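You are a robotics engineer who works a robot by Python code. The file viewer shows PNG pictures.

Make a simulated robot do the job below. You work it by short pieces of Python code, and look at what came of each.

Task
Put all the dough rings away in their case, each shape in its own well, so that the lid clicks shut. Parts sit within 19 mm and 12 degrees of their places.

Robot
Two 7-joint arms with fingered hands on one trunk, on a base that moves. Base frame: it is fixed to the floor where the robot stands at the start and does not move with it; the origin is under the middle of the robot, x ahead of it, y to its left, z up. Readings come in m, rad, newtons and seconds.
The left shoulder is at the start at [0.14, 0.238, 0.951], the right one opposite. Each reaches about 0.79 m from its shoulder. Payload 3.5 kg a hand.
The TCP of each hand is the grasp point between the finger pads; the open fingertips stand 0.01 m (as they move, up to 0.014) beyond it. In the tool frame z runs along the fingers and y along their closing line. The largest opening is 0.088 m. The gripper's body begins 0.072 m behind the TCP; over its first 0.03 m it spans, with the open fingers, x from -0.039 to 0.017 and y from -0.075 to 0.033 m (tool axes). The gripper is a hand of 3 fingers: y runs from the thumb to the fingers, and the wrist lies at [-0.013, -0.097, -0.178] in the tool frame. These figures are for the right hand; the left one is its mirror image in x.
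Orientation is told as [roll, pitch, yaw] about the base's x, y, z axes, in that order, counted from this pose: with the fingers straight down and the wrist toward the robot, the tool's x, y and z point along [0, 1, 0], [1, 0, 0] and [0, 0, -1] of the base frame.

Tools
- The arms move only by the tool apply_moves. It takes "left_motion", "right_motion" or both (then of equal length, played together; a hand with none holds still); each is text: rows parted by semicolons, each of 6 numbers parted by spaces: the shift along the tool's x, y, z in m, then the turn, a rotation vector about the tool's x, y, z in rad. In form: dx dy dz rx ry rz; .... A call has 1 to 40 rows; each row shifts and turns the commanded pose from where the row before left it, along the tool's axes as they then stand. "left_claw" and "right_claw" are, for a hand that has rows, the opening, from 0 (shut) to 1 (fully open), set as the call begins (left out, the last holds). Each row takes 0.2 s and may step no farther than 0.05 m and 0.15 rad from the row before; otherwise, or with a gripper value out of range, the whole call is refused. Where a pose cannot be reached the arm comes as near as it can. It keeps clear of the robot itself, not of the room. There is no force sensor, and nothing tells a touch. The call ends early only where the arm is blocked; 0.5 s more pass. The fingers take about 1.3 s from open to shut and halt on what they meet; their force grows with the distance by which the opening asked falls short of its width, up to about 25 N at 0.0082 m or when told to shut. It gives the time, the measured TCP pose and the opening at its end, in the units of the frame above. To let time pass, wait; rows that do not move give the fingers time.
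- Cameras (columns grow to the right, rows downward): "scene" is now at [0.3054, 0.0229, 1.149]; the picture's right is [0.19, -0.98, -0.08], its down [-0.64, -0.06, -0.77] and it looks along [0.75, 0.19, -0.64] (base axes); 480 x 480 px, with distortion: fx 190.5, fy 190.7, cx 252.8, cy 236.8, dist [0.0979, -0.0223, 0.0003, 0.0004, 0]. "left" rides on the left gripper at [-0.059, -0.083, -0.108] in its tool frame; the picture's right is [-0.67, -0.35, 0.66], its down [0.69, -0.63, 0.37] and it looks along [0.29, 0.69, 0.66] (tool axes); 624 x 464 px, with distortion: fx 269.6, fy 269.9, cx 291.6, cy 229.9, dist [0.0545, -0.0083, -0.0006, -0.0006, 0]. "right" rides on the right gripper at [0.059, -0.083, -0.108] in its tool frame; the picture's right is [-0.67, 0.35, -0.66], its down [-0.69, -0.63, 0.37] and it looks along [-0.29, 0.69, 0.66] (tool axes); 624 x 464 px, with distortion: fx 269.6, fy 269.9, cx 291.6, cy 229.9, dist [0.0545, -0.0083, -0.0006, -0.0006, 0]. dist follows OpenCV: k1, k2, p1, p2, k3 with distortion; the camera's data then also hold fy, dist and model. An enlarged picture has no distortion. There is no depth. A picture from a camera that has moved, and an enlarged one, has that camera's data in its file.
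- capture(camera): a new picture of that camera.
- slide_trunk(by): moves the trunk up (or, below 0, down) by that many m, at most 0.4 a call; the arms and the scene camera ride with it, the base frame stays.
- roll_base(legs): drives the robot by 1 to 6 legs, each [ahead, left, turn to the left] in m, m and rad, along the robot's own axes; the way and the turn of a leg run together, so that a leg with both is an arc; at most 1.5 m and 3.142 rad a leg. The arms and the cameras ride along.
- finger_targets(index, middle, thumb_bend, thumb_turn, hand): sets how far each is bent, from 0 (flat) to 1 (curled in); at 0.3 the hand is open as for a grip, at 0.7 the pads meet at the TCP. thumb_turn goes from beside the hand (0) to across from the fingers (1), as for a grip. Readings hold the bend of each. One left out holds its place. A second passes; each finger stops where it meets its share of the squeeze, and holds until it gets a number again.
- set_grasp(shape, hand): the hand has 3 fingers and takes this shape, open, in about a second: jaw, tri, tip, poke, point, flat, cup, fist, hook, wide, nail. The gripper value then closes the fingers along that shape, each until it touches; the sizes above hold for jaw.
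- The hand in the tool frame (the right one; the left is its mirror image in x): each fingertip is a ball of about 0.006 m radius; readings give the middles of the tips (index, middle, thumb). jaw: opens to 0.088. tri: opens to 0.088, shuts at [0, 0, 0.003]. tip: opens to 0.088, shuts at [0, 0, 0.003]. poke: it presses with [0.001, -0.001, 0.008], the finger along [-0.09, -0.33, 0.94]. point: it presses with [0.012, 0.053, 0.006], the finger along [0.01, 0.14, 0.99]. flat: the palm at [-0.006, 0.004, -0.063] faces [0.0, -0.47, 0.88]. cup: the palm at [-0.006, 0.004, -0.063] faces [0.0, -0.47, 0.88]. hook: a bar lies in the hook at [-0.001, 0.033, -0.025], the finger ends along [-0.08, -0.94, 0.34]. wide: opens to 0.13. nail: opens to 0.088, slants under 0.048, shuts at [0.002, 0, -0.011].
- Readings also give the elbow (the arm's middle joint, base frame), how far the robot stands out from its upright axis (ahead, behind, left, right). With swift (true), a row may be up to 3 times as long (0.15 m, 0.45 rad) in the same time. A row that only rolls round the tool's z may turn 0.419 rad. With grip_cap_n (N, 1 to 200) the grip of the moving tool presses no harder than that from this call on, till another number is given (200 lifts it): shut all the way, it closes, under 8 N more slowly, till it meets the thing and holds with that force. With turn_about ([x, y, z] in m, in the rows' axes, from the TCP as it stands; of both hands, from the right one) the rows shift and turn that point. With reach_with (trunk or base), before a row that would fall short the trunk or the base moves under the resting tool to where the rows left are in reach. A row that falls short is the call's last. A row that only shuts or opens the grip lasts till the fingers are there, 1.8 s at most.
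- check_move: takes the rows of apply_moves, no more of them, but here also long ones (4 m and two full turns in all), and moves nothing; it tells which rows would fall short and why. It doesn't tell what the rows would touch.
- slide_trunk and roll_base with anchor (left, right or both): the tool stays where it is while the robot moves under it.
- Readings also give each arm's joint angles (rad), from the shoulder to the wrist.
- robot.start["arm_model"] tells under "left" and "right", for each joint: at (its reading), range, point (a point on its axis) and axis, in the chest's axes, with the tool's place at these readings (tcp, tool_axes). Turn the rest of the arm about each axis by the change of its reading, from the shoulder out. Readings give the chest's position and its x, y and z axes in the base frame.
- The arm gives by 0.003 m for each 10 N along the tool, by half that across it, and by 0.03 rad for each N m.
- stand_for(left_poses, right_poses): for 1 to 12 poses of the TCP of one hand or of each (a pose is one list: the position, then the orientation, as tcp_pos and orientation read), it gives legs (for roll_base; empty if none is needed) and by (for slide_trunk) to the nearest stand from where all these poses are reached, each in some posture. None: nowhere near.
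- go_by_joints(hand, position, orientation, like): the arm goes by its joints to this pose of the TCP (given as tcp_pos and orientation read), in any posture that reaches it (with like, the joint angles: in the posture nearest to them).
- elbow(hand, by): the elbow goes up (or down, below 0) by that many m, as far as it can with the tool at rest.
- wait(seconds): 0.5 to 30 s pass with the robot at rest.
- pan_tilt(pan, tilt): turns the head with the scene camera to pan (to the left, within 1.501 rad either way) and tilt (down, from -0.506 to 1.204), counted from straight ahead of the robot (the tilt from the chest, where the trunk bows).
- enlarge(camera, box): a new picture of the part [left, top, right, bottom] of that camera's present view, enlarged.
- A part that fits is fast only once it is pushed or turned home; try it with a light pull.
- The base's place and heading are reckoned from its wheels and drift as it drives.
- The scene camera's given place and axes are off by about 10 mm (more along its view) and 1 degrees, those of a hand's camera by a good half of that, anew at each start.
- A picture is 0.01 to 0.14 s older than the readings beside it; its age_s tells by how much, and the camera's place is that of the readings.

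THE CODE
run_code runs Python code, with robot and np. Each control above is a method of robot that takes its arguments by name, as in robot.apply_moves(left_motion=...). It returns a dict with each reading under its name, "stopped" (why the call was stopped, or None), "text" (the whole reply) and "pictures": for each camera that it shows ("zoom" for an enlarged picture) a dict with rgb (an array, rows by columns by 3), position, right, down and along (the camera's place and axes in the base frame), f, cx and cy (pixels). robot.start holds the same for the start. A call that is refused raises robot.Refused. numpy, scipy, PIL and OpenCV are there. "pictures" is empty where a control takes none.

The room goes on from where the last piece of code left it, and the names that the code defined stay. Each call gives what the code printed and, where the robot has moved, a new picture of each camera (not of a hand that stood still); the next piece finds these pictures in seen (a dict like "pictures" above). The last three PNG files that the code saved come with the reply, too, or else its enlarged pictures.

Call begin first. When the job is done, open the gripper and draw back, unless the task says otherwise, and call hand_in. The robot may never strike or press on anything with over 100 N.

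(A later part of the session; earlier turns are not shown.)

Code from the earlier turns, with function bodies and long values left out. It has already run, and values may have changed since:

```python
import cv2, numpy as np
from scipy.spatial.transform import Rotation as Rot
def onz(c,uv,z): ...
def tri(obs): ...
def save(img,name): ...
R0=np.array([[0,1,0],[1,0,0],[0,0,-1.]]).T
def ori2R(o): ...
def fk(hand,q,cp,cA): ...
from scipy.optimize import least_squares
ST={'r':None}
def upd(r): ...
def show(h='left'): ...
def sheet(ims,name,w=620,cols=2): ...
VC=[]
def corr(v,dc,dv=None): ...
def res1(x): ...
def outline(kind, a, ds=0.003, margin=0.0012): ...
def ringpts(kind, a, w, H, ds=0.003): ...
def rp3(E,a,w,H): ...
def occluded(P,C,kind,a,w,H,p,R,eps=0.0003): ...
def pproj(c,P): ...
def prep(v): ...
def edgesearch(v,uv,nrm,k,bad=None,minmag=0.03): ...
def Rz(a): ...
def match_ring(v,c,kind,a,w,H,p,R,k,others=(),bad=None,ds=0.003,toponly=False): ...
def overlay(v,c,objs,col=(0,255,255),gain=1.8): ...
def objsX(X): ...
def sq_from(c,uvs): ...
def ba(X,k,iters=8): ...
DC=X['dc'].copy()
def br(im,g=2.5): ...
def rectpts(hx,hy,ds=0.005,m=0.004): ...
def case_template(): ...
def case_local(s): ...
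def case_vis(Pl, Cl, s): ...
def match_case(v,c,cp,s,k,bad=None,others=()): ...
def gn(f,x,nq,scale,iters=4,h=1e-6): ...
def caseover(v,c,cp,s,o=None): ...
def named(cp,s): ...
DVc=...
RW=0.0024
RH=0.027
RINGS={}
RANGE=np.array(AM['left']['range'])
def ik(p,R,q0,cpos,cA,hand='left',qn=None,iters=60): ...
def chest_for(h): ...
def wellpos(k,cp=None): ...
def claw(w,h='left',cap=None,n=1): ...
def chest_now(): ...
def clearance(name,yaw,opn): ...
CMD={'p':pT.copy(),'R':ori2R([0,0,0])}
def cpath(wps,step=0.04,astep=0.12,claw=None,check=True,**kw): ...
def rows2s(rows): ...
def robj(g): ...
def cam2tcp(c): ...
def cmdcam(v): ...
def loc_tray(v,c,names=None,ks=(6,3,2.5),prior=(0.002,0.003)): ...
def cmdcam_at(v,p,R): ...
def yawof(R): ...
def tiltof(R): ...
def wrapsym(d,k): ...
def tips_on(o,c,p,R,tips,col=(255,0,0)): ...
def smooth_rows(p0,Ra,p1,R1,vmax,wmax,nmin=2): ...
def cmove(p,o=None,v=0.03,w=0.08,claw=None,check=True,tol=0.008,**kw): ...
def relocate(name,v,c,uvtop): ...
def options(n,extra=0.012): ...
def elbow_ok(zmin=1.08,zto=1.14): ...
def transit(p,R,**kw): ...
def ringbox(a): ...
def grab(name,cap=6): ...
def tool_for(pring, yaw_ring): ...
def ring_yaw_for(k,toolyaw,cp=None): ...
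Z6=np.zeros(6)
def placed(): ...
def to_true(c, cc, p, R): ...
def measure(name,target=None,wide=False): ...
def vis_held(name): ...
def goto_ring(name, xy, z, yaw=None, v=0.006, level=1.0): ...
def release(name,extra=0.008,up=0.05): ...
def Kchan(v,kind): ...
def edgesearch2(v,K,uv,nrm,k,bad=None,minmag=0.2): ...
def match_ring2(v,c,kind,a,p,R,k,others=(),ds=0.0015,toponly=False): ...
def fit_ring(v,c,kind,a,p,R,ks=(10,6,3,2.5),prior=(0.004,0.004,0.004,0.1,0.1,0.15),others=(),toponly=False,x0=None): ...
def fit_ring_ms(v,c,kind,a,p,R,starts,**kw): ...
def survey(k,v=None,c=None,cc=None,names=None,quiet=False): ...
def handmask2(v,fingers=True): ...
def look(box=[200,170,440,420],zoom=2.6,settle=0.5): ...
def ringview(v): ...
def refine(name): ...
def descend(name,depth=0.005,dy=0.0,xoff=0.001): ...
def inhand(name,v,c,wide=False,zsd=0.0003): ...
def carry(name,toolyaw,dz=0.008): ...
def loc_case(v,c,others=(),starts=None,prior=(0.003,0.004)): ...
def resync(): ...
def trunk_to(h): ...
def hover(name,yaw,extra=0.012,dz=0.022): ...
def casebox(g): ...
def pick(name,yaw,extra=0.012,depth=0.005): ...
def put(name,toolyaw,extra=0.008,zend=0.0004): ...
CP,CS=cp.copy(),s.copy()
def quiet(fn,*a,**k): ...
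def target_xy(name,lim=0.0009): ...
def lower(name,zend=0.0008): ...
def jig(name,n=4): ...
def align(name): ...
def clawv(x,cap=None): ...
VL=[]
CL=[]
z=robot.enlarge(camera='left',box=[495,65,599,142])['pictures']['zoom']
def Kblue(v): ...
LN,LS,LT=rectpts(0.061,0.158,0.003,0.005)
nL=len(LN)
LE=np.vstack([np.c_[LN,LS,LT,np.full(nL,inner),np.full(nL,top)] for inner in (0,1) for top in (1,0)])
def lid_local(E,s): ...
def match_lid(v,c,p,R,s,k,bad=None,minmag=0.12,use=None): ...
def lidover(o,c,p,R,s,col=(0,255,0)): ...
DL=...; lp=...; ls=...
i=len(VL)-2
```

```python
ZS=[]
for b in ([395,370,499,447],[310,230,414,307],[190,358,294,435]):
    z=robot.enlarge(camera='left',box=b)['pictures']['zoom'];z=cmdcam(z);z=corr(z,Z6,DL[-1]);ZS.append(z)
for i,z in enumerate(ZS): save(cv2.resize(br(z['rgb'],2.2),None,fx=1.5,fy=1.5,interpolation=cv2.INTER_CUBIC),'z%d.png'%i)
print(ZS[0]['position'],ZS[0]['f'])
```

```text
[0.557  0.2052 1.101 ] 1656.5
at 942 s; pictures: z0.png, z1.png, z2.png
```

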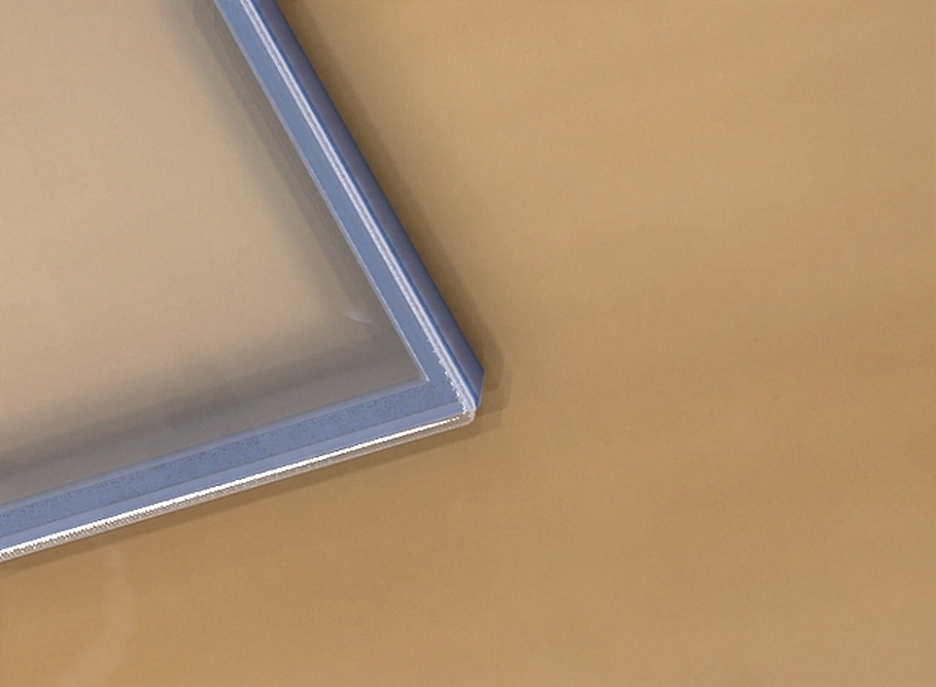

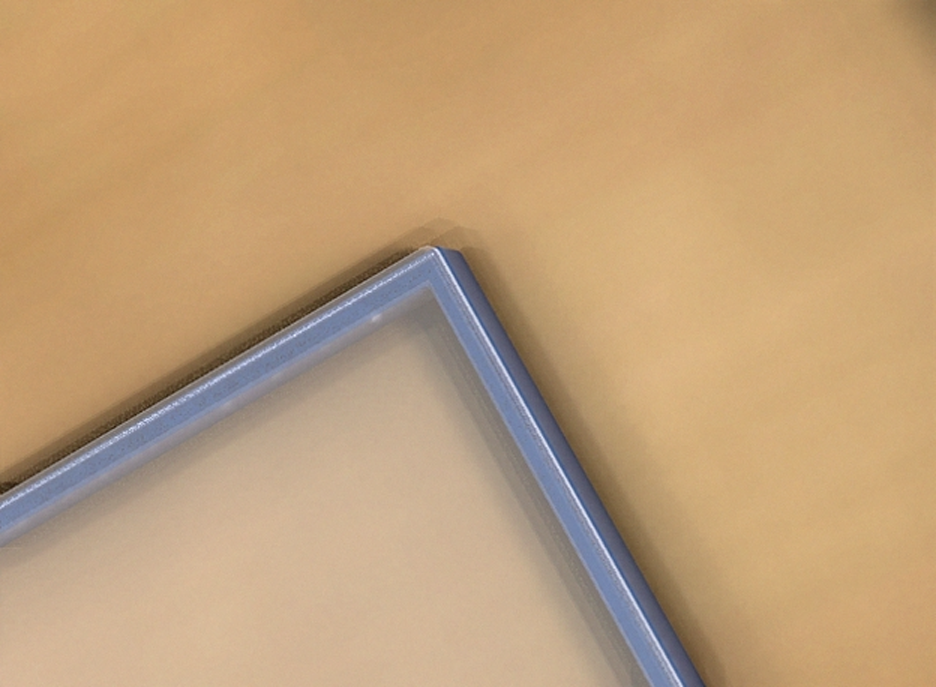

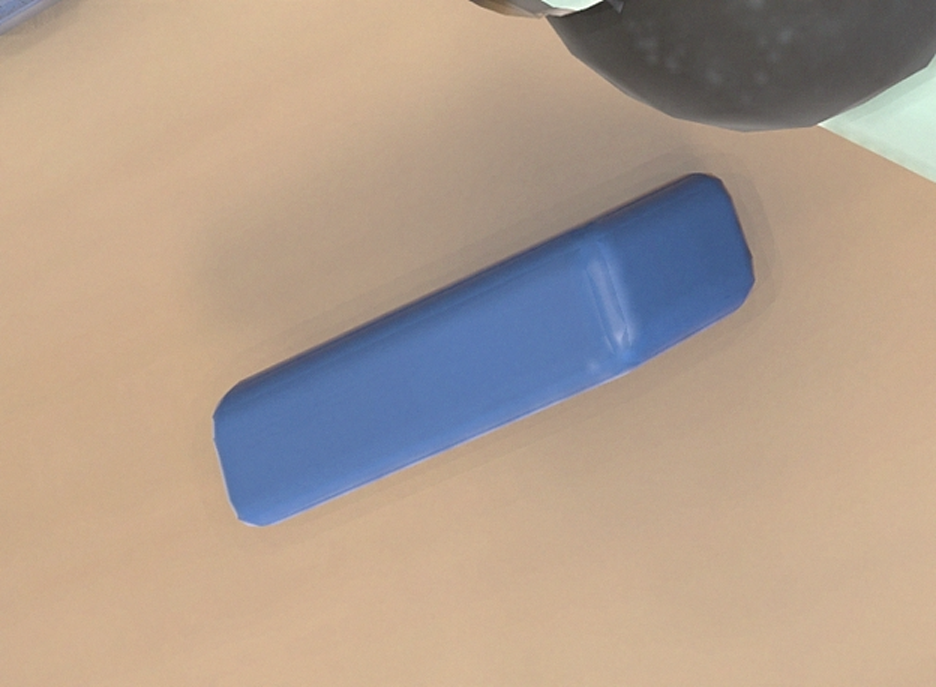

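```python
ZT=0.8637
def vert(c,ub,ut,z0):
    P=onz(c,np.array(ub)/1.5,z0)[0];zs=np.arange(0,0.04,0.0001);e=[np.linalg.norm(pproj(c,(P+[0,0,z])[None])[0]-np.array(ut)/1.5) for z in zs];return P,zs[np.argmin(e)],min(e)
print(vert(ZS[0],(484,372),(477,405),ZT),vert(ZS[0],(484,372),(472,420),ZT))
print(vert(ZS[1],(461,252),(439,248),ZT),vert(ZS[1],(461,252),(428,246),ZT))
print('handle',vert(ZS[2],(745,232),(605,298),ZT+0.009))
lp=np.array([0.5263,0.4206,0.103,ZT]);ls=np.array([0.0608,0.1582,0.003,0.006]);DL=np.zeros((len(VL),6))
use=lambda E:~((E[:,6]==1)&(E[:,7]==0))
for k in (5,4,3,2.5):
    M=[match_lid(v,corr(CL[i],Z6,DL[i]),np.r_[lp[:2],lp[3]],Rz(lp[2]),ls,k,use=use) for i,(v,c) in enumerate(VL)];nq=sum(len(m[0]) for m in M)
    def f(x):
        DV=x[8:].reshape(-1,6);o=[]
        for i,m in enumerate(M):
            P=lid_local(m[0],x[4:8])@Rz(x[2]).T+[x[0],x[1],x[3]];o.append(((pproj(corr(CL[i],Z6,DV[i]),P)-m[1])*m[2]).sum(1))
        return np.r_[np.concatenate(o),(DV/np.r_[[.001]*3,[.002]*3]).ravel()*3,(x[3]-ZT)/0.0003*3,(x[7]-0.006)/0.00005*3]
    x,r_,A=gn(f,np.r_[lp,ls,DL.ravel()],nq,0.25*k,3);lp,ls,DL=x[:4],x[4:8],x[8:].reshape(-1,6);print(k,nq,np.median(np.abs(r_[:nq])).round(2),(np.abs(r_[:nq])<1).mean().round(2),lp,ls)
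print(DL*1000)
ims=[]
for z in ZS[:2]:
    zz=dict(z);zz.update({k:corr(CL[-1],Z6,DL[-1])[k] for k in('position','right','down','along')})
    ims.append(lidover(br(z['rgb'],2.2),zz,np.r_[lp[:2],lp[3]],Rz(lp[2]),ls))
sheet(ims,'a.png',w=624)
```

```text
(array([0.4829, 0.2549, 0.8637]), np.float64(0.006500000000000001), np.float64(1.5465199019082025)) (array([0.4829, 0.2549, 0.8637]), np.float64(0.0094), np.float64(3.4512032983549124))
(array([0.6027, 0.267 , 0.8637]), np.float64(0.0068000000000000005), np.float64(0.655132549309871)) (array([0.6027, 0.267 , 0.8637]), np.float64(0.010100000000000001), np.float64(0.9853607511615894))
handle (array([0.5291, 0.3896, 0.8727]), np.float64(0.022600000000000002), np.float64(4.80055790877293))
5 2029 0.33 0.82 [0.5266 0.42   0.1031 0.8637] [0.061  0.1579 0.0032 0.006 ]
4 2006 0.3 0.89 [0.5266 0.42   0.1034 0.8637] [0.061  0.1579 0.0032 0.006 ]
3 1997 0.29 0.88 [0.5266 0.42   0.1034 0.8637] [0.061  0.1579 0.0031 0.006 ]
2.5 1974 0.28 0.88 [0.5266 0.42   0.1033 0.8637] [0.061  0.1579 0.0031 0.006 ]
[[-0.8278 -0.0805 -0.8709 -1.1741  0.8324  0.1683]
 [-0.6036  0.3825  0.179   0.8717  0.8046 -0.6436]
 [-0.0763 -0.246   0.3826 -0.7539  0.0521  0.4823]
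 [ 0.8345  0.0027  0.2512  0.0711 -0.9082 -0.3416]
 [-0.1593 -0.3869  0.1608 -0.0829  0.241  -0.5715]
 [ 0.8325  0.3284  0.2155  0.5945 -0.8408  0.5462]]
at 942 s; pictures: a.png
```

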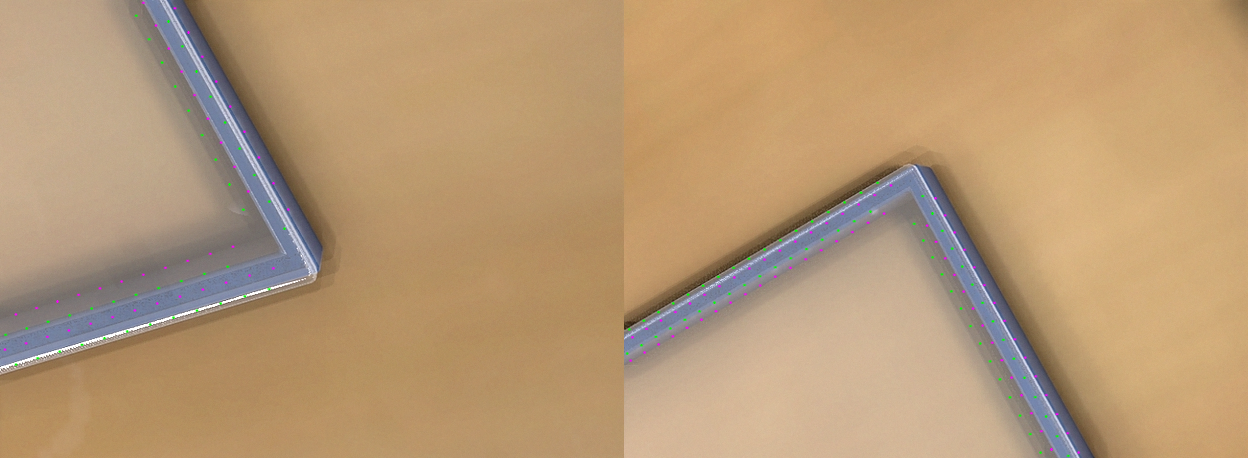

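```python
import matplotlib
```

```text
Traceback (most recent call last):
  File "code76", line 2, in <module>
    import matplotlib
ModuleNotFoundError: No module named 'matplotlib'
at 942 s; pictures: none, as the robot has not moved
```

```python
def strip(v,c,p,R,side,z,c0,half=0.008,res=0.0001,span=None,n=120):
    # side: (nx,ny) outward normal in the lid frame; returns image [along, across]
    N=np.array([side[0],side[1],0.]);T=np.array([-side[1],side[0],0.]);span=span or ((-0.15,0.15) if side[0] else (-0.055,0.055))
    a=np.arange(c0-half,c0+half,res);s=np.linspace(*span,n)
    P=(N*a[None,:,None]+T*s[:,None,None]+[0,0,z]).reshape(-1,3)@R.T+p
    uv=pproj(c,P).reshape(n,len(a),2).astype(np.float32)
    im=cv2.remap(v['rgb'],uv[...,0],uv[...,1],cv2.INTER_LINEAR)
    bad=cv2.remap((v['hm']|v['bad']).astype(np.uint8),uv[...,0],uv[...,1],cv2.INTER_NEAREST,borderValue=1)>0
    bad|=(((P-c['position'])@c['along'])<0.02).reshape(n,len(a))
    im[bad]=0;return im,a
def strips(v,c,p,R,z,gain=2.2,c0=(0.06,0.158)):
    row=[]
    for side in ((1,0),(-1,0),(0,1),(0,-1)):
        im,a=strip(v,c,p,R,side,z,c0[0] if side[0] else c0[1]);im=cv2.resize(br(im,gain),None,fx=2,fy=1)
        for mm in range(-7,8): im[:6 if mm else 14,(80+mm*10)*2]=(255,0,0)
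        im[:,-2:]=255;row.append(im)
    return np.hstack(row)
save(np.vstack([strips(v,CL[i],np.r_[lp[:2],lp[3]],Rz(lp[2]),0.0065) for i,(v,c) in enumerate(VL)]),'a.png')
```

```text
at 942 s; pictures: a.png
```

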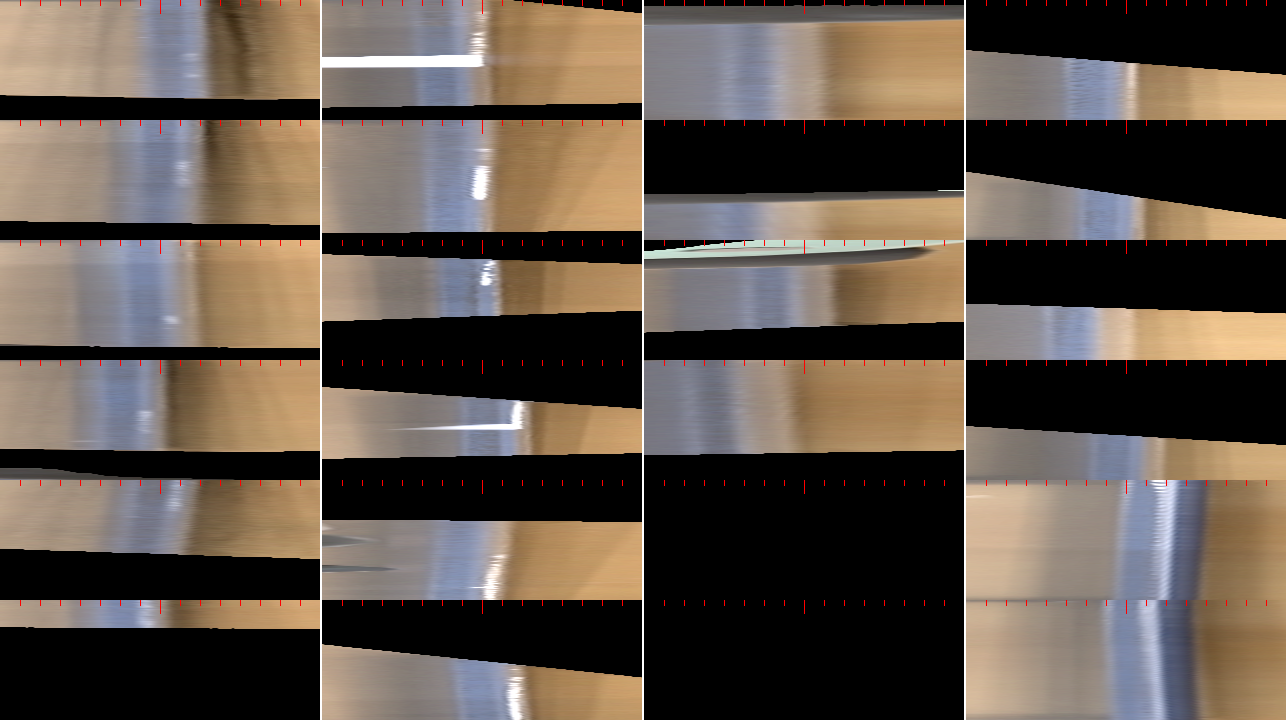

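```python
lp=np.array([0.5266,0.4196,0.1033,0.8605]);ls=np.array([0.0616,0.1592,0.003,0.0065]);DL=np.zeros((len(VL),6))
for k in (5,4,3,2.5,2.5):
    M=[match_lid(v,corr(CL[i],Z6,DL[i]),np.r_[lp[:2],lp[3]],Rz(lp[2]),ls,k,use=use) for i,(v,c) in enumerate(VL)];nq=sum(len(m[0]) for m in M)
    def f(x):
        DV=x[8:].reshape(-1,6);o=[]
        for i,m in enumerate(M):
            P=lid_local(m[0],x[4:8])@Rz(x[2]).T+[x[0],x[1],x[3]];o.append(((pproj(corr(CL[i],Z6,DV[i]),P)-m[1])*m[2]).sum(1))
        return np.r_[np.concatenate(o),(DV/np.r_[[.001]*3,[.002]*3]).ravel()*3,(x[3]-0.8605)/0.003*3,(x[7]-0.0065)/0.0003*3]
    x,r_,A=gn(f,np.r_[lp,ls,DL.ravel()],nq,0.25*k,3);lp,ls,DL=x[:4],x[4:8],x[8:].reshape(-1,6);print(k,nq,np.median(np.abs(r_[:nq])).round(2),(np.abs(r_[:nq])<1).mean().round(2),lp,ls)
print(DL*1000)
save(np.vstack([strips(v,corr(CL[i],Z6,DL[i]),np.r_[lp[:2],lp[3]],Rz(lp[2]),ls[3],c0=ls[:2]) for i,(v,c) in enumerate(VL)]),'a.png')
```

```text
5 2105 0.33 0.87 [0.5265 0.4199 0.1033 0.8603] [0.0617 0.1595 0.0031 0.0063]
4 2153 0.29 0.9 [0.5265 0.4199 0.1034 0.8603] [0.0617 0.1594 0.0031 0.0063]
3 2152 0.28 0.9 [0.5265 0.4199 0.1033 0.8603] [0.0617 0.1594 0.0031 0.0064]
2.5 2152 0.27 0.92 [0.5265 0.42   0.1031 0.8602] [0.0617 0.1594 0.0031 0.0064]
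2.5 2152 0.28 0.93 [0.5265 0.42   0.103  0.8602] [0.0617 0.1594 0.0031 0.0064]
[[-0.4279 -0.4323  0.2914  0.041   0.7311  0.7784]
 [-0.6139 -0.1974  0.118  -0.2387  0.6812 -0.6349]
 [-0.4023 -0.3046 -0.0209 -0.607   0.3919  0.4863]
 [ 0.7524  0.764  -0.0205  1.1168 -0.899  -0.5272]
 [-0.162   0.3086 -0.1546  0.1527  0.3097 -1.1996]
 [ 0.8537 -0.1383 -0.1772 -0.0774 -0.961   0.6292]]
at 942 s; pictures: a.png
```

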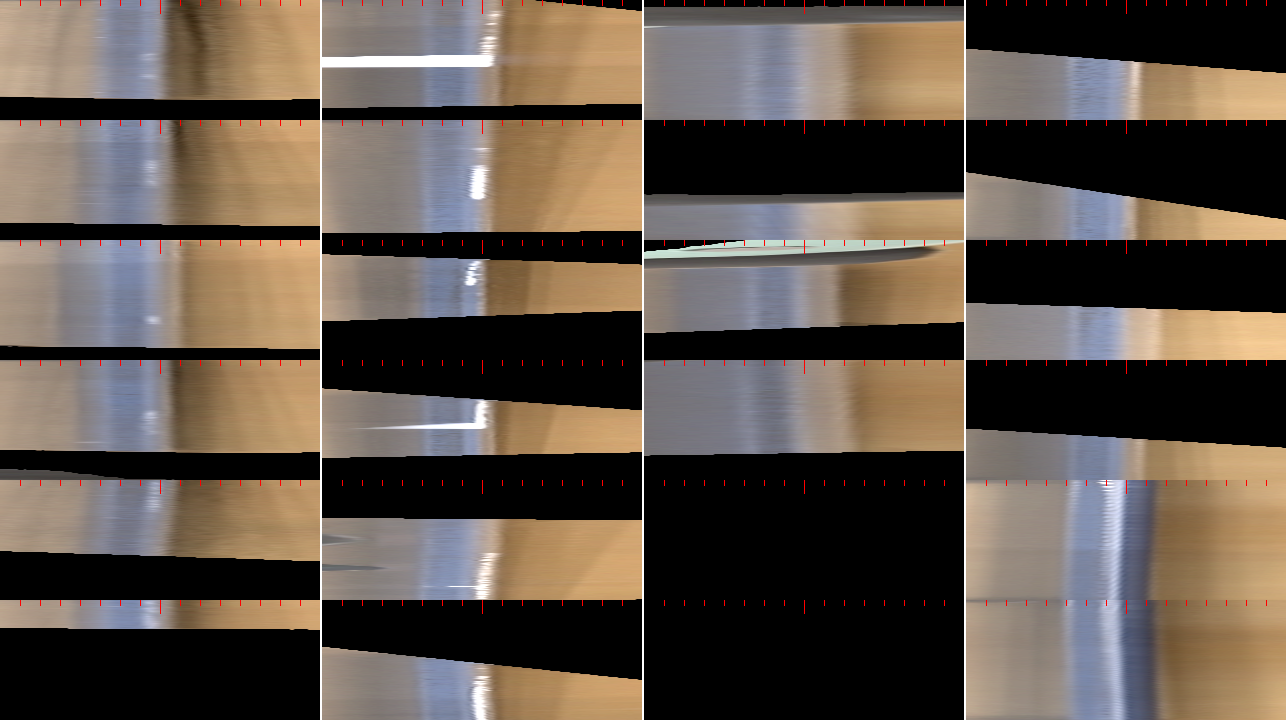

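```python
LP=lp.copy();LSZ=ls.copy()
def ik_elbow(p,R,q0,el_target,h=None):
    cpos,cA=chest_now() if h is None else h
    def f(q):
        pp,RR,pts_,ax=fk('left',q,cpos,cA);return np.r_[(pp-p)*100,Rot.from_matrix(R@RR.T).as_rotvec()*20,(pts_[3]-el_target)*0.3]
    s_=least_squares(f,np.clip(q0,RANGE[:,0]+1e-3,RANGE[:,1]-1e-3),bounds=(RANGE[:,0],RANGE[:,1]));return s_.x,np.linalg.norm(s_.fun[:6]),fk('left',s_.x,cpos,cA)[2][3]
q0=np.array(ST['r']['left_joint angles'])
for nm,p in (('lid',[0.5265,0.42,0.882]),('lid up',[0.5265,0.42,0.94]),('mid',[0.65,0.44,0.94]),('case',[0.765,0.462,0.915])):
    for el in ([0.35,0.45,1.4],[0.35,0.52,1.25],[0.3,0.52,1.12],[0.3,0.45,1.0]):
        q,e,ee=ik_elbow(np.array(p),ori2R([0,0,0.11]),q0,np.array(el));print(nm,q.round(2),round(e,3),ee.round(2))
```

```text
lid [ 1.    1.89 -2.3   2.07 -0.38 -0.71  2.83] 0.0 [0.38 0.47 1.34]
lid [-1.04  1.66 -0.02  2.03 -0.02 -0.59  2.26] 0.0 [0.31 0.51 1.31]
lid [-0.92  1.09  0.26  2.04  0.67 -0.72  1.15] 0.0 [0.19 0.51 1.2 ]
lid [-0.59  0.41  0.63  2.06  1.   -1.27  0.43] 0.0 [0.14 0.39 1.04]
lid up [ 0.17  2.1  -1.39  2.22 -0.32 -0.62  2.8 ] 0.0 [0.36 0.46 1.39]
lid up [ 1.55  2.29 -2.56  2.18  0.14 -0.49  1.93] 0.0 [0.27 0.49 1.35]
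lid up [ 1.56  2.3  -2.57  2.18  0.15 -0.49  1.92] 0.0 [0.27 0.49 1.35]
lid up [ 1.56  2.3  -2.57  2.18  0.15 -0.49  1.92] 0.0 [0.27 0.49 1.35]
mid [ 1.63  1.91 -2.57  1.78  0.28 -0.29  2.  ] 0.0 [0.39 0.47 1.35]
mid [-0.7   1.53  0.15  1.76  1.05 -0.61  1.11] 0.0 [0.32 0.51 1.27]
mid [-0.47  1.04  0.41  1.77  1.16 -1.11  0.75] 0.0 [0.27 0.49 1.14]
mid [-0.22  0.64  0.68  1.79  1.11 -1.53  0.51] 0.0 [0.28 0.41 1.04]
case [ 0.92  1.58 -1.77  1.21  1.83 -0.18  0.47] 0.0 [0.45 0.44 1.28]
case [ 0.17  1.45 -0.57  1.19  1.49 -0.58  0.57] 0.0 [0.41 0.46 1.22]
case [ 0.04  1.14  0.05  1.18  1.27 -0.95  0.46] 0.0 [0.38 0.45 1.14]
case [ 0.12  0.85  0.45  1.19  1.06 -1.24  0.31] 0.0 [0.39 0.41 1.08]
at 942 s; pictures: none, as the robot has not moved
```

```python
cmove([0.60,0.27,0.95],(0,0,0.103),v=0.015,w=0.05);show()
upd(robot.elbow(hand='left',by=1.08-ST['r']['left_elbow'][2]));show()
for t in (0.33,0.66,1.0):
    cmove(np.array([0.60,0.27,0.95])*(1-t)+t*np.array([0.5265,0.42,0.94]),v=0.015);show()
    if ST['r']['left_elbow'][1]>0.5: break
```

```text
(slow: 12 rows took 7.1 s)
left t 946.8 tcp [0.6009, 0.2713, 0.9514] [0.003, 0.002, 0.109] w 0.0798 elbow [0.368, 0.4881, 1.2619] q [-0.253, 1.606, -0.293, 2.278, 0.803, -1.187, 1.923] trunk [-0.344, 0.11]
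left t 948.1 tcp [0.5994, 0.2702, 0.9514] [-0.002, 0.002, 0.106] w 0.0798 elbow [0.2823, 0.4503, 1.0871] q [-0.325, 0.874, 0.157, 2.264, 0.92, -1.618, 1.347] trunk [-0.344, 0.11]
left t 949.8 tcp [0.5762, 0.3195, 0.9473] [0.0, 0.0, 0.107] w 0.0798 elbow [0.2322, 0.4725, 1.1102] q [-0.532, 0.883, 0.304, 2.269, 0.922, -1.431, 1.203] trunk [-0.344, 0.11]
left t 952.0 tcp [0.5532, 0.3706, 0.9453] [0.0, 0.0, 0.107] w 0.0798 elbow [0.1901, 0.4797, 1.1359] q [-0.712, 0.866, 0.44, 2.234, 0.956, -1.243, 1.025] trunk [-0.344, 0.11]
left t 953.7 tcp [0.5264, 0.4213, 0.9398] [0.0, 0.0, 0.107] w 0.0798 elbow [0.1493, 0.4823, 1.1597] q [-0.88, 0.833, 0.55, 2.168, 1.023, -1.044, 0.808] trunk [-0.344, 0.11]
at 954 s; pictures: scene, left
```

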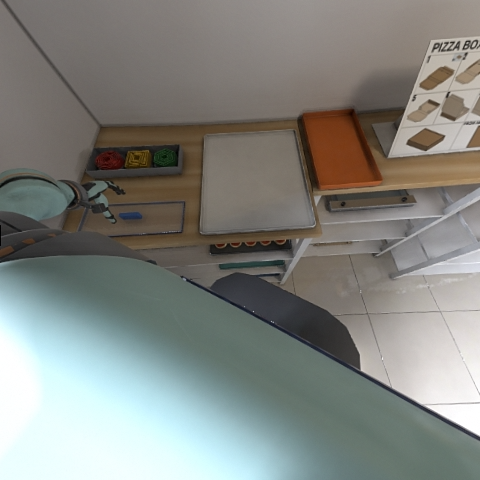

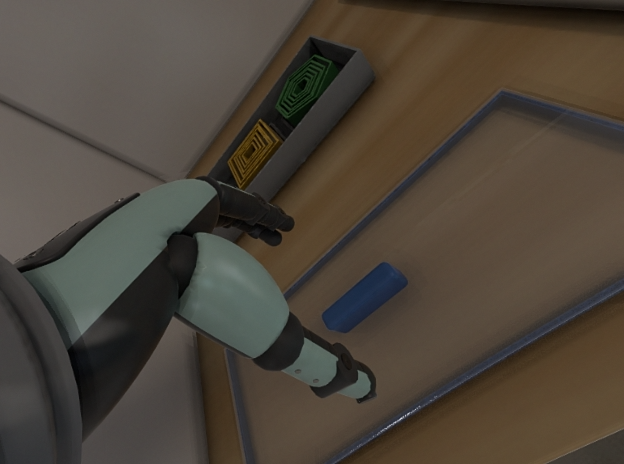

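```python
def fit_lid(v,c,p,R,prior=(0.003,0.003,0.001,0.01,0.01,0.02),starts=None,ks=(8,5,3,2.5)):
    best=None;prior=np.array(prior)
    def T(x): return p+x[:3],Rot.from_rotvec(x[3:]).as_matrix()@R
    for x in starts or [[0]*6,[.0015,0,0,0,0,0],[-.0015,0,0,0,0,0],[0,.002,0,0,0,0],[0,-.002,0,0,0,0]]:
        x=np.array(x,float)
        for k in ks:
            E,q,n,g,ns=match_lid(v,c,*T(x),LSZ,k,use=use);L=lid_local(E,LSZ)
            def f(x):
                pp,RR=T(x);return np.r_[((pproj(c,L@RR.T+pp)-q)*n).sum(1),x/prior*2]
            x,r_,A=gn(f,x,len(L),0.3*k,3)
        r_=np.abs(r_[:len(L)]);sc_=(np.minimum(g,0.8)*np.exp(-0.5*(r_/1.2)**2)).sum()
        sides=[int(((E[:,0]==a)&(E[:,1]==b)&(r_<1.5)).sum()) for a,b in((1,0),(-1,0),(0,1),(0,-1))]
        if best is None or sc_>best[2]['score']: best=(*T(x),dict(x=x,n=ns,ninl=int((r_<1.5).sum()),score=round(float(sc_),1),sides=sides,sd=np.sqrt(np.diag(np.linalg.inv(A)))*2))
    return best
LBOX=[100,20,624,464]
claw(0.034,cap=10);cmove([0.5265,0.42,0.915],(0,0,LP[2]),v=0.01)
v,c=look(LBOX,2.5)
pl,Rl,inf=fit_lid(v,c,np.r_[LP[:2],LP[3]],Rz(LP[2]));print(pl,yawof(Rl),tiltof(Rl),inf)
o=lidover(br(v['rgb'],2),c,pl,Rl,LSZ)
hp=np.array([[sx*0.007,sy*0.03,z] for sx in(-1,1) for sy in(-1,1) for z in(0.0094,0.031)])@Rl.T+pl
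for u in pproj(c,hp): cv2.circle(o,(int(u[0]),int(u[1])),3,(255,0,0),-1)
save(o,'a.png');show()
```

```text
[0.5277 0.4195 0.8601] 0.1001463605055169 0.0904667007598318 {'x': array([ 0.0012, -0.0005, -0.    , -0.0002,  0.0016, -0.0029]), 'n': 283, 'ninl': 277, 'score': 116.6, 'sides': [119, 59, 55, 44], 'sd': array([0.0001, 0.0002, 0.0001, 0.0017, 0.0025, 0.0009])}
left t 959.2 tcp [0.5275, 0.4205, 0.9149] [0.002, 0.0, 0.107] w 0.034 elbow [0.1515, 0.4726, 1.1445] q [-0.834, 0.798, 0.485, 2.121, 0.958, -1.007, 0.78] trunk [-0.344, 0.11]
at 959 s; pictures: scene, left, a.png
```

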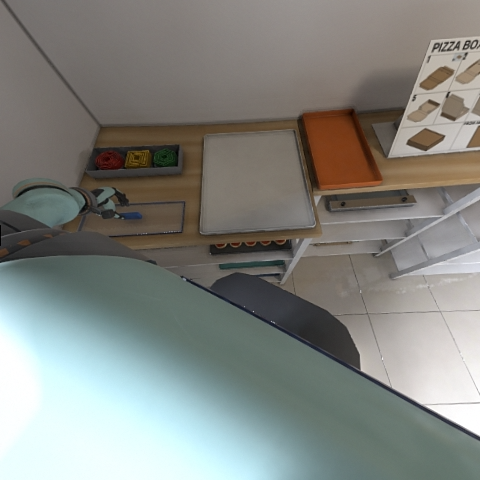

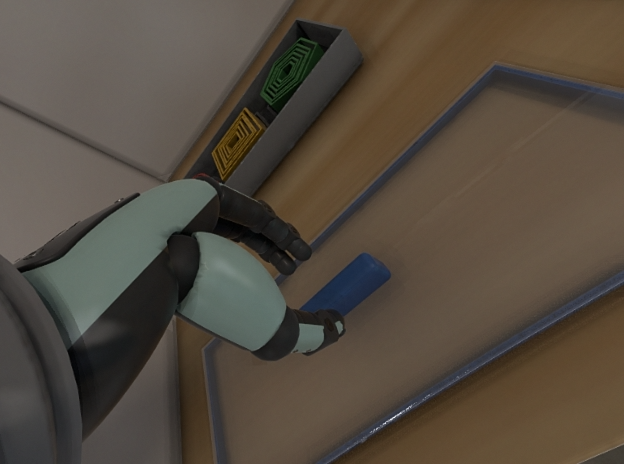

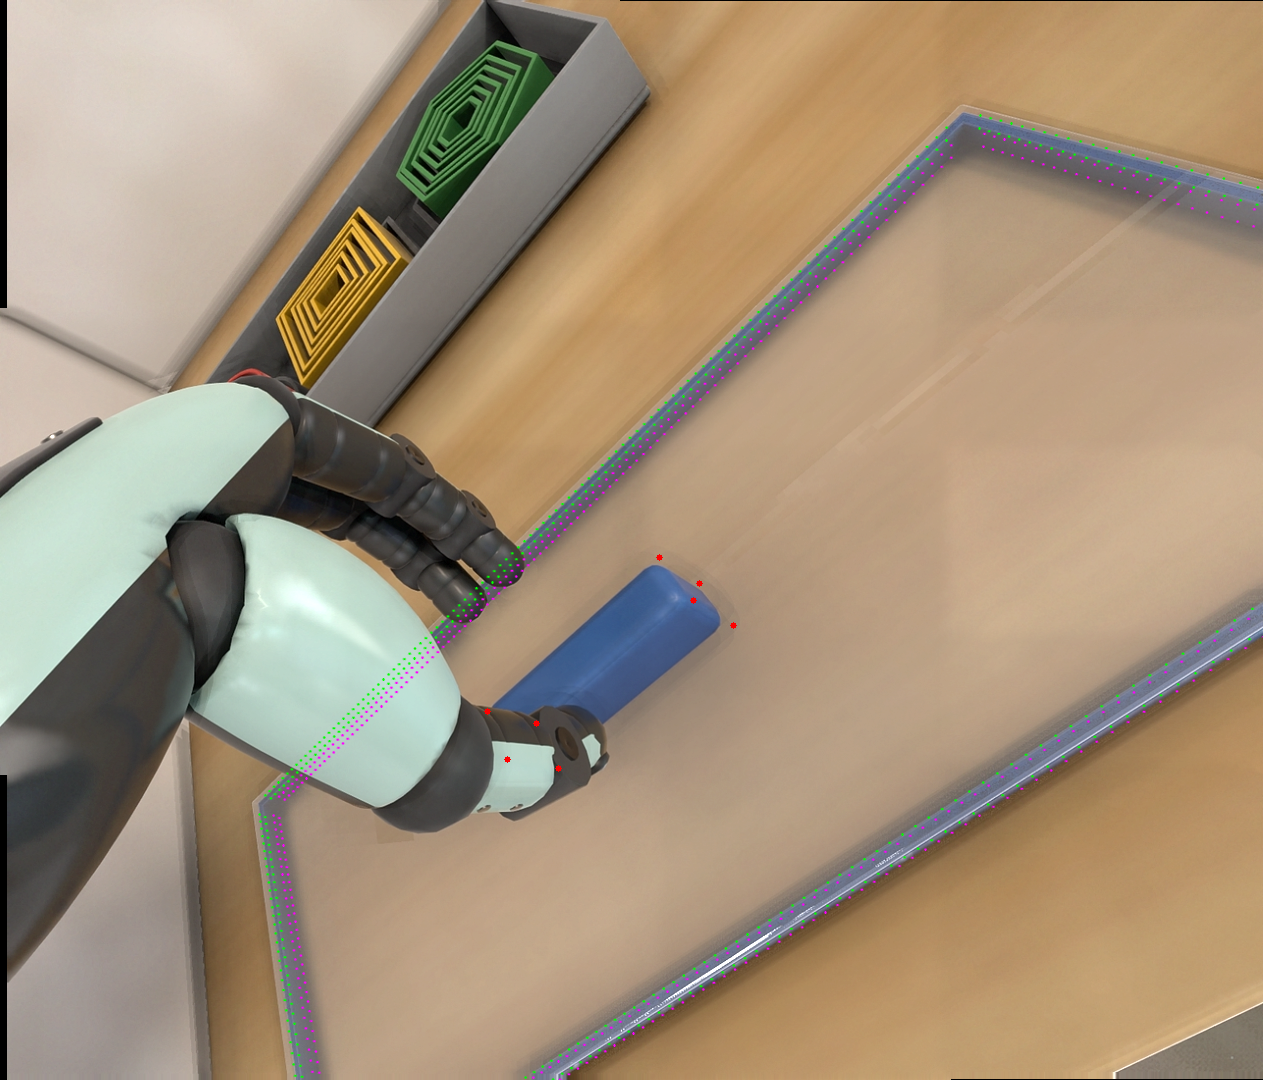

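```python
R=ori2R([0,0,yawof(Rl)]);p=np.r_[pl[:2],0.8815]-R@[0.001,0,0]
cmove(p,R,v=0.006)
LH={'p':CMD['R'].T@(pl-CMD['p']),'R':CMD['R'].T@Rl}
def lid_inhand(v,c,wide=False):
    p=CMD['p']+CMD['R']@LH['p'];R=CMD['R']@LH['R']
    st=[[0]*6,[.0015,0,0,0,0,0],[-.0015,0,0,0,0,0],[0,.002,0,0,0,0],[0,-.002,0,0,0,0]]
    for a in ((0.02,0.04) if wide else (0.015,)):
        for sg in (1,-1): st+=[[0,0,0]+list(R@[sg*a,0,0]),[0,0,0,0,0,sg*a*0.7]]
    pp,RR,inf=fit_lid(v,c,p,R,prior=(0.003,0.003,0.002,0.05,0.05,0.05),starts=st,ks=(12,7,4,2.5))
    LH['p']=CMD['R'].T@(pp-CMD['p']);LH['R']=CMD['R'].T@RR
    e=Rot.from_matrix(R0@LH['R']).as_euler('xyz',degrees=True)
    print('lid in hand',(LH['p']*1000).round(1),'rpy',e.round(2),inf['ninl'],'/',inf['n'],inf['sides'],'w',ST['r']['left_width'])
    return pp,RR,inf
v,c=look(LBOX,2.0);lid_inhand(v,c)
claw(0,cap=200);upd(robot.wait(seconds=0.5));print(ST['r']['left_fingertips'])
v,c=look(LBOX,2.0);lid_inhand(v,c,True)
cmove(CMD['p']+[0,0,0.015],v=0.004)
v,c=look(LBOX,2.0);pp,RR,inf=lid_inhand(v,c,True)
for dz in (0.01,-0.008,0.008):
    cmove(CMD['p']+[0,0,dz],v=0.004);v,c=look(LBOX,2.0);pp,RR,inf=lid_inhand(v,c,True)
save(lidover(br(v['rgb'],2),c,pp,RR,LSZ),'a.png');show()
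```

```text
lid in hand [ 1.  -1.1 20.5] rpy [0.04 0.02 0.31] 253 / 258 [113, 49, 50, 41] w 0.034
[[-0.0047, 0.0073, 0.0027], [0.009, 0.0077, 0.0031], [-0.0002, -0.013, 0.0012]]
lid in hand [ 1.1 -1.4 20.4] rpy [0.05 0.05 0.17] 255 / 261 [117, 49, 53, 36] w 0.0066
lid in hand [ 1.5 -1.7 20.6] rpy [ 0.98  1.29 -0.55] 184 / 251 [67, 49, 27, 41] w 0.0062
lid in hand [ 1.5 -1.7 20.6] rpy [ 0.96  1.3  -0.57] 189 / 251 [76, 49, 27, 37] w 0.0062
lid in hand [ 1.6 -1.8 20.6] rpy [ 0.89  1.23 -1.08] 224 / 250 [104, 49, 36, 35] w 0.0063
lid in hand [ 1.6 -1.8 20.6] rpy [ 0.95  1.24 -1.09] 190 / 250 [80, 49, 27, 34] w 0.0063
left t 971.0 tcp [0.5282, 0.42, 0.907] [0.001, 0.002, 0.099] w 0.0063 elbow [0.1524, 0.4717, 1.1389] q [-0.82, 0.794, 0.459, 2.096, 0.939, -0.983, 0.761] trunk [-0.344, 0.11]
at 971 s; pictures: scene, left, a.png
```

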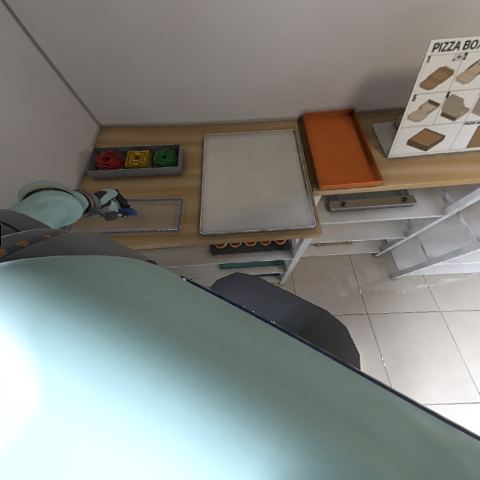

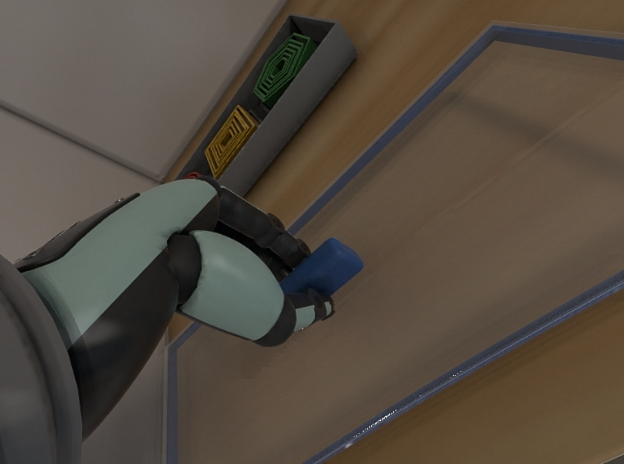

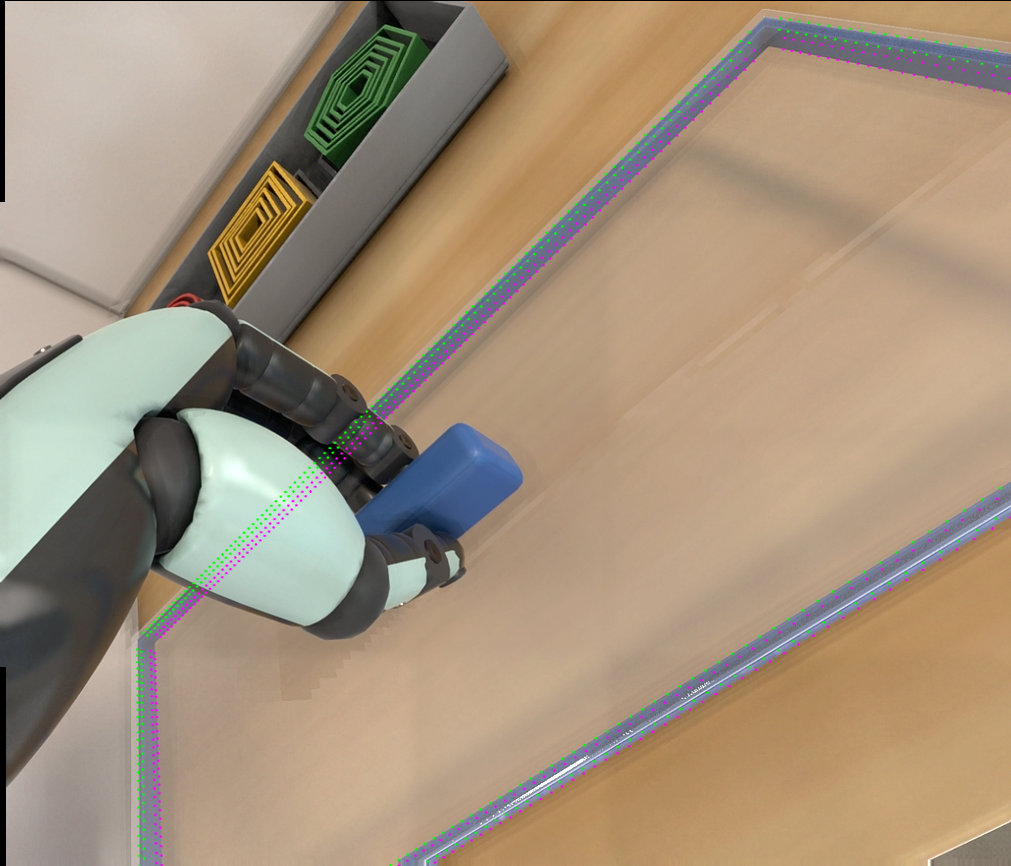

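```python
use=lambda E:np.ones(len(E),bool)
pp,RR,inf=lid_inhand(v,c,True)
def tool_for_lid(p,R): 
    Rt=R@LH['R'].T;return np.array(p)-Rt@LH['p'],Rt
ZC=CS[3]
p,R=tool_for_lid([pp[0],pp[1],ZC+0.03],Rz(CP[2]));cmove(p,R,v=0.01,w=0.02);show()
p,R=tool_for_lid([CP[0],CP[1],ZC+0.03],Rz(CP[2]));cmove(p,R,v=0.015,w=0.02);show()
v,c=look(LBOX,2.0);pp,RR,inf=lid_inhand(v,c,True)
p,R=tool_for_lid([CP[0],CP[1],ZC+0.012],Rz(CP[2]));cmove(p,R,v=0.005,w=0.01);show()
v,c=look(LBOX,2.5);pp,RR,inf=lid_inhand(v,c,True)
save(caseover(v,c,CP,CS,lidover(br(v['rgb'],2),c,pp,RR,LSZ)),'a.png')
```

```text
lid in hand [ 1.6 -1.8 20.6] rpy [ 0.92  1.24 -1.1 ] 303 / 360 [142, 49, 55, 57] w 0.0063
left t 972.7 tcp [0.5295, 0.4194, 0.9466] [-0.012, -0.021, 0.148] w 0.0063 elbow [0.1437, 0.4781, 1.1517] q [-0.867, 0.806, 0.571, 2.196, 1.005, -1.079, 0.864] trunk [-0.344, 0.11]
left t 978.8 tcp [0.7672, 0.4624, 0.9479] [-0.016, -0.026, 0.151] w 0.0064 elbow [0.3784, 0.4529, 1.1415] q [-0.014, 1.127, 0.173, 1.279, 1.234, -1.047, 0.562] trunk [-0.344, 0.11]
lid in hand [ 1.4 -2.1 20.7] rpy [ 0.66  1.26 -2.29] 270 / 358 [117, 48, 55, 50] w 0.0064
left t 980.8 tcp [0.7657, 0.4632, 0.9305] [-0.018, -0.023, 0.169] w 0.0061 elbow [0.377, 0.4489, 1.1367] q [-0.003, 1.098, 0.155, 1.257, 1.196, -1.019, 0.569] trunk [-0.344, 0.11]
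lid in hand [ 0.9 -2.3 20.8] rpy [ 0.27  1.32 -1.1 ] 272 / 365 [124, 49, 52, 47] w 0.0061
at 981 s; pictures: scene, left, a.png
```

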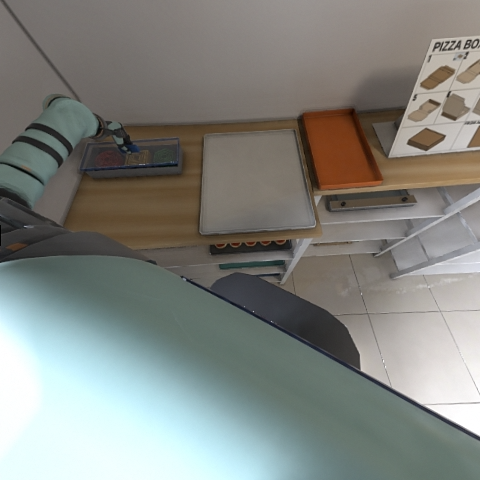

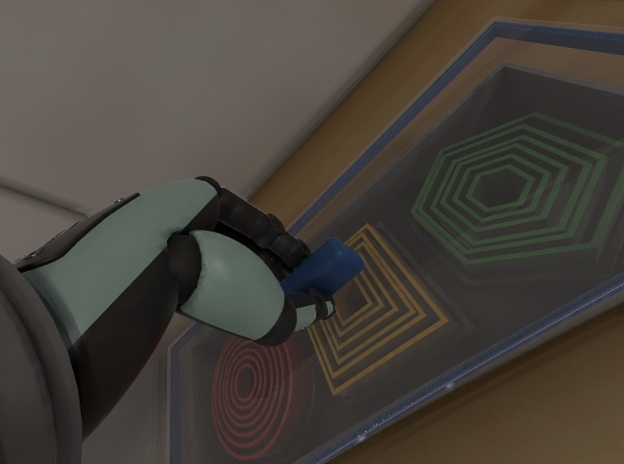

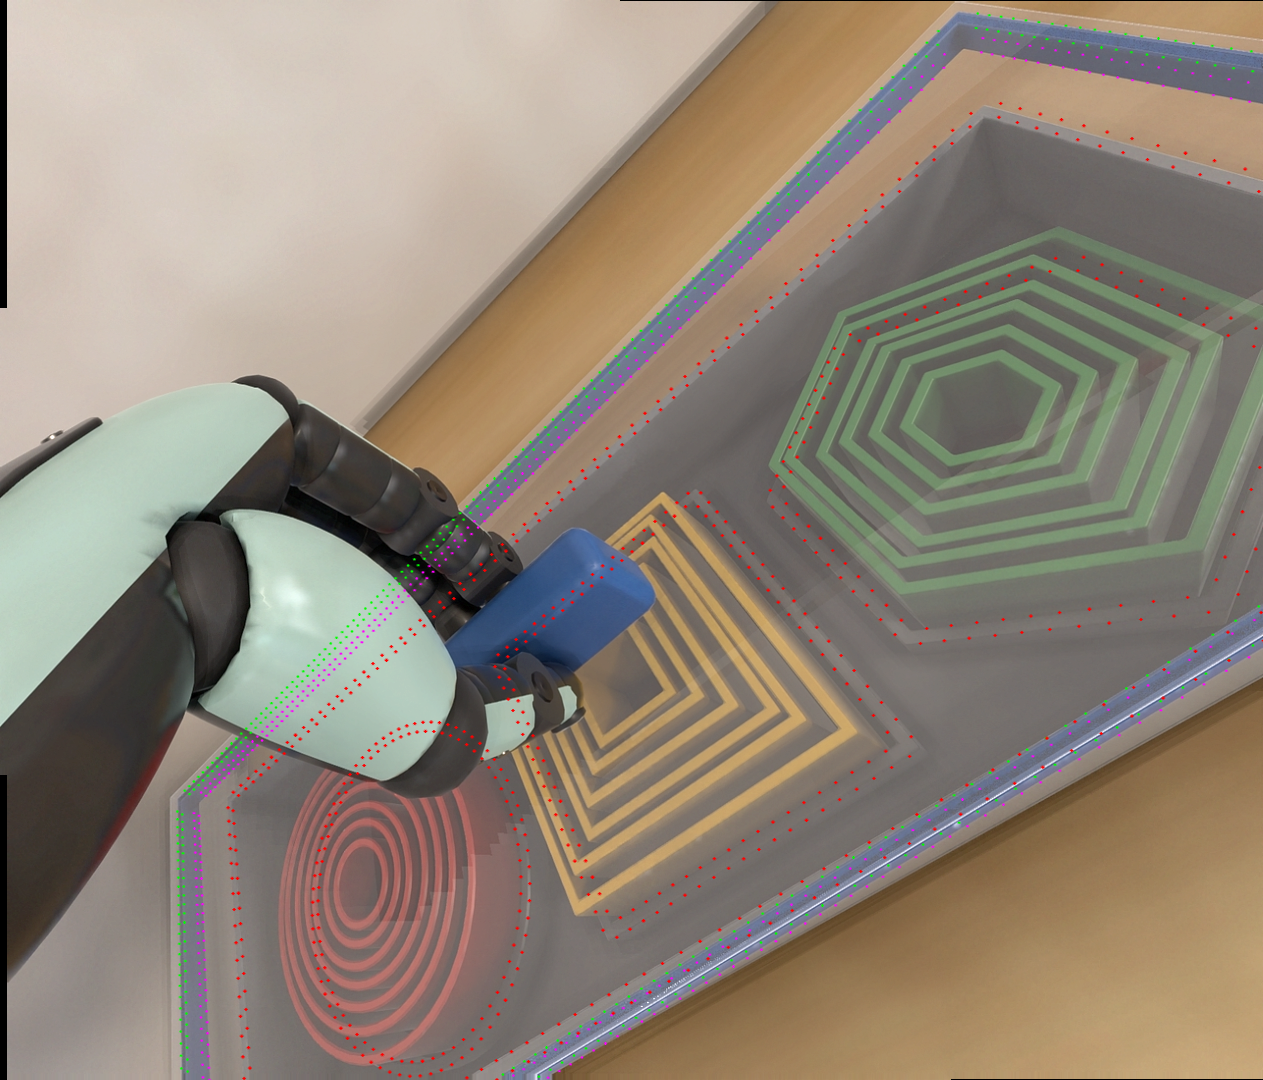

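```python
def loc_rings(v,c,ks=(8,5,3,2.5),prior=(0.003,0.004)):
    best=None
    for d0 in ([0,0,0],[.0015,0,0],[0,.0015,0],[0,-.0015,0],[-.0015,0,0]):
        dv=np.r_[d0,0,0,0.]
        for k in ks:
            cc=corr(c,Z6,dv);PP=[];QQ=[];NN=[];GG=[];ns=0
            for n in ('c6','c4','c1','s5','s3','s1','h5','h3','h1'):
                g=RINGS[n];E,q,nn,gg,s_=match_ring2(v,cc,g['k'],g['a'],g['p'],g['R'],k,ds=0.003,toponly=True);ns+=s_
                PP.append(rp3(E,g['a'],RW,RH)@g['R'].T+g['p']);QQ.append(q);NN.append(nn);GG.append(gg)
            PP,QQ,NN=map(np.vstack,(PP,QQ,NN));GG=np.concatenate(GG)
            f=lambda x:np.r_[((pproj(corr(c,Z6,x),PP)-QQ)*NN).sum(1),x/np.repeat(prior,3)*2]
            dv,r_,A=gn(f,dv,len(PP),0.3*k,3)
        r_=np.abs(r_[:len(PP)]);sc_=(np.minimum(GG,1.2)*np.exp(-0.5*(r_/1.2)**2)).sum()
        if best is None or sc_>best[0]: best=(sc_,dv,int((r_<1.5).sum()),ns)
        if best[2]>0.75*ns: break
    return corr(c,Z6,best[1]),best
def lid_state(v=None,c=None,wide=True):
    if v is None: v,c=look(LBOX,2.5)
    pp,RR,inf=lid_inhand(v,c,wide);cc,b=loc_rings(v,c);pt,Rt=to_true(c,cc,pp,RR)
    Rc=Rz(CP[2]);d=Rc.T@(pt-[CP[0],CP[1],ZC]);e=Rot.from_matrix(Rc.T@Rt).as_euler('xyz')
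    cor=np.array([[sx*0.0586,sy*0.1563,0] for sx,sy in((1,-1),(-1,-1),(1,1),(-1,1))])
    W=(cor@Rt.T+pt-[CP[0],CP[1],ZC])@Rc
    print('   cam d',(b[1]*1000).round(1),b[2],'/',b[3],'| lid vs case',(d*1000).round(1),'rpy',np.degrees(e).round(2),'corner z FR,NR,FL,NL',(W[:,2]*1000).round(1))
    LH['true']=(pt,Rt);LH['view']=(v,c,cc,pp,RR);LH['d']=d;LH['e']=e;LH['cz']=W[:,2]
    return d,e
def lid_go(z,gain=1.0,dxy=(0,0),rpy=(0,0,0),v=0.003,tol=0.008):
    pt,Rt=LH['true'];Rc=Rz(CP[2]);pg=np.r_[CP[:2],ZC+z]+Rc@[dxy[0],dxy[1],0];Rg=Rc@Rot.from_euler('xyz',rpy).as_matrix()
    dp=pg-pt;dp[:2]*=gain;M=Rot.from_rotvec(Rot.from_matrix(Rg@Rt.T).as_rotvec()*gain).as_matrix()
    Rn=M@CMD['R'];pn=CMD['p']+CMD['R']@LH['p']+dp-Rn@LH['p'];cmove(pn,Rn,v=v,w=0.01,tol=tol);LH['true']=(pt+dp,M@Rt)
def lidvis():
    v,c,cc,pp,RR=LH['view'];return caseover(v,cc,CP,CS,lidover(br(v['rgb'],2),c,pp,RR,LSZ))
lid_state(v,c)
for z in (0.006,0.004,0.003):
    lid_go(z,0.8);lid_state()
save(lidvis(),'a.png')
```

```text
lid in hand [ 1.  -2.3 20.8] rpy [ 0.26  1.32 -1.1 ] 272 / 365 [124, 49, 52, 47] w 0.0061
   cam d [ 0.3  0.3  0.8 -3.2  1.   1.5] 793 / 923 | lid vs case [-0.  -0.5 12.4] rpy [-0.6   0.16  1.27] corner z FR,NR,FL,NL [13.9 14.2 10.7 11. ]
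lid in hand [ 1.5 -2.3 20.8] rpy [ 0.07  1.5  -2.62] 304 / 360 [149, 48, 58, 49] w 0.006
   cam d [ 1.4 -1.   0.8  0.   1.4  4.1] 774 / 920 | lid vs case [ 0.7 -0.3  6.1] rpy [-0.09  0.2  -1.11] corner z FR,NR,FL,NL [6.2 6.6 5.6 6. ]
lid in hand [ 1.3 -2.3 20.8] rpy [ 0.13  1.3  -2.04] 292 / 361 [143, 48, 56, 45] w 0.0063
   cam d [ 2.9  0.5  0.7 -1.8  4.1  6.1] 768 / 915 | lid vs case [1.3 0.9 3.7] rpy [-0.06  0.01  0.47] corner z FR,NR,FL,NL [3.9 3.9 3.5 3.5]
lid in hand [ 1.3 -2.5 20.8] rpy [ 0.03  0.65 -2.29] 304 / 359 [156, 48, 50, 50] w 0.0056
   cam d [ 2.7  0.4 -0.1 -3.5 -1.   3.9] 755 / 909 | lid vs case [ 0.7 -0.4  2.4] rpy [-0.23 -0.92 -0.28] corner z FR,NR,FL,NL [4.  2.1 2.7 0.8]
at 986 s; pictures: scene, left, a.png
```

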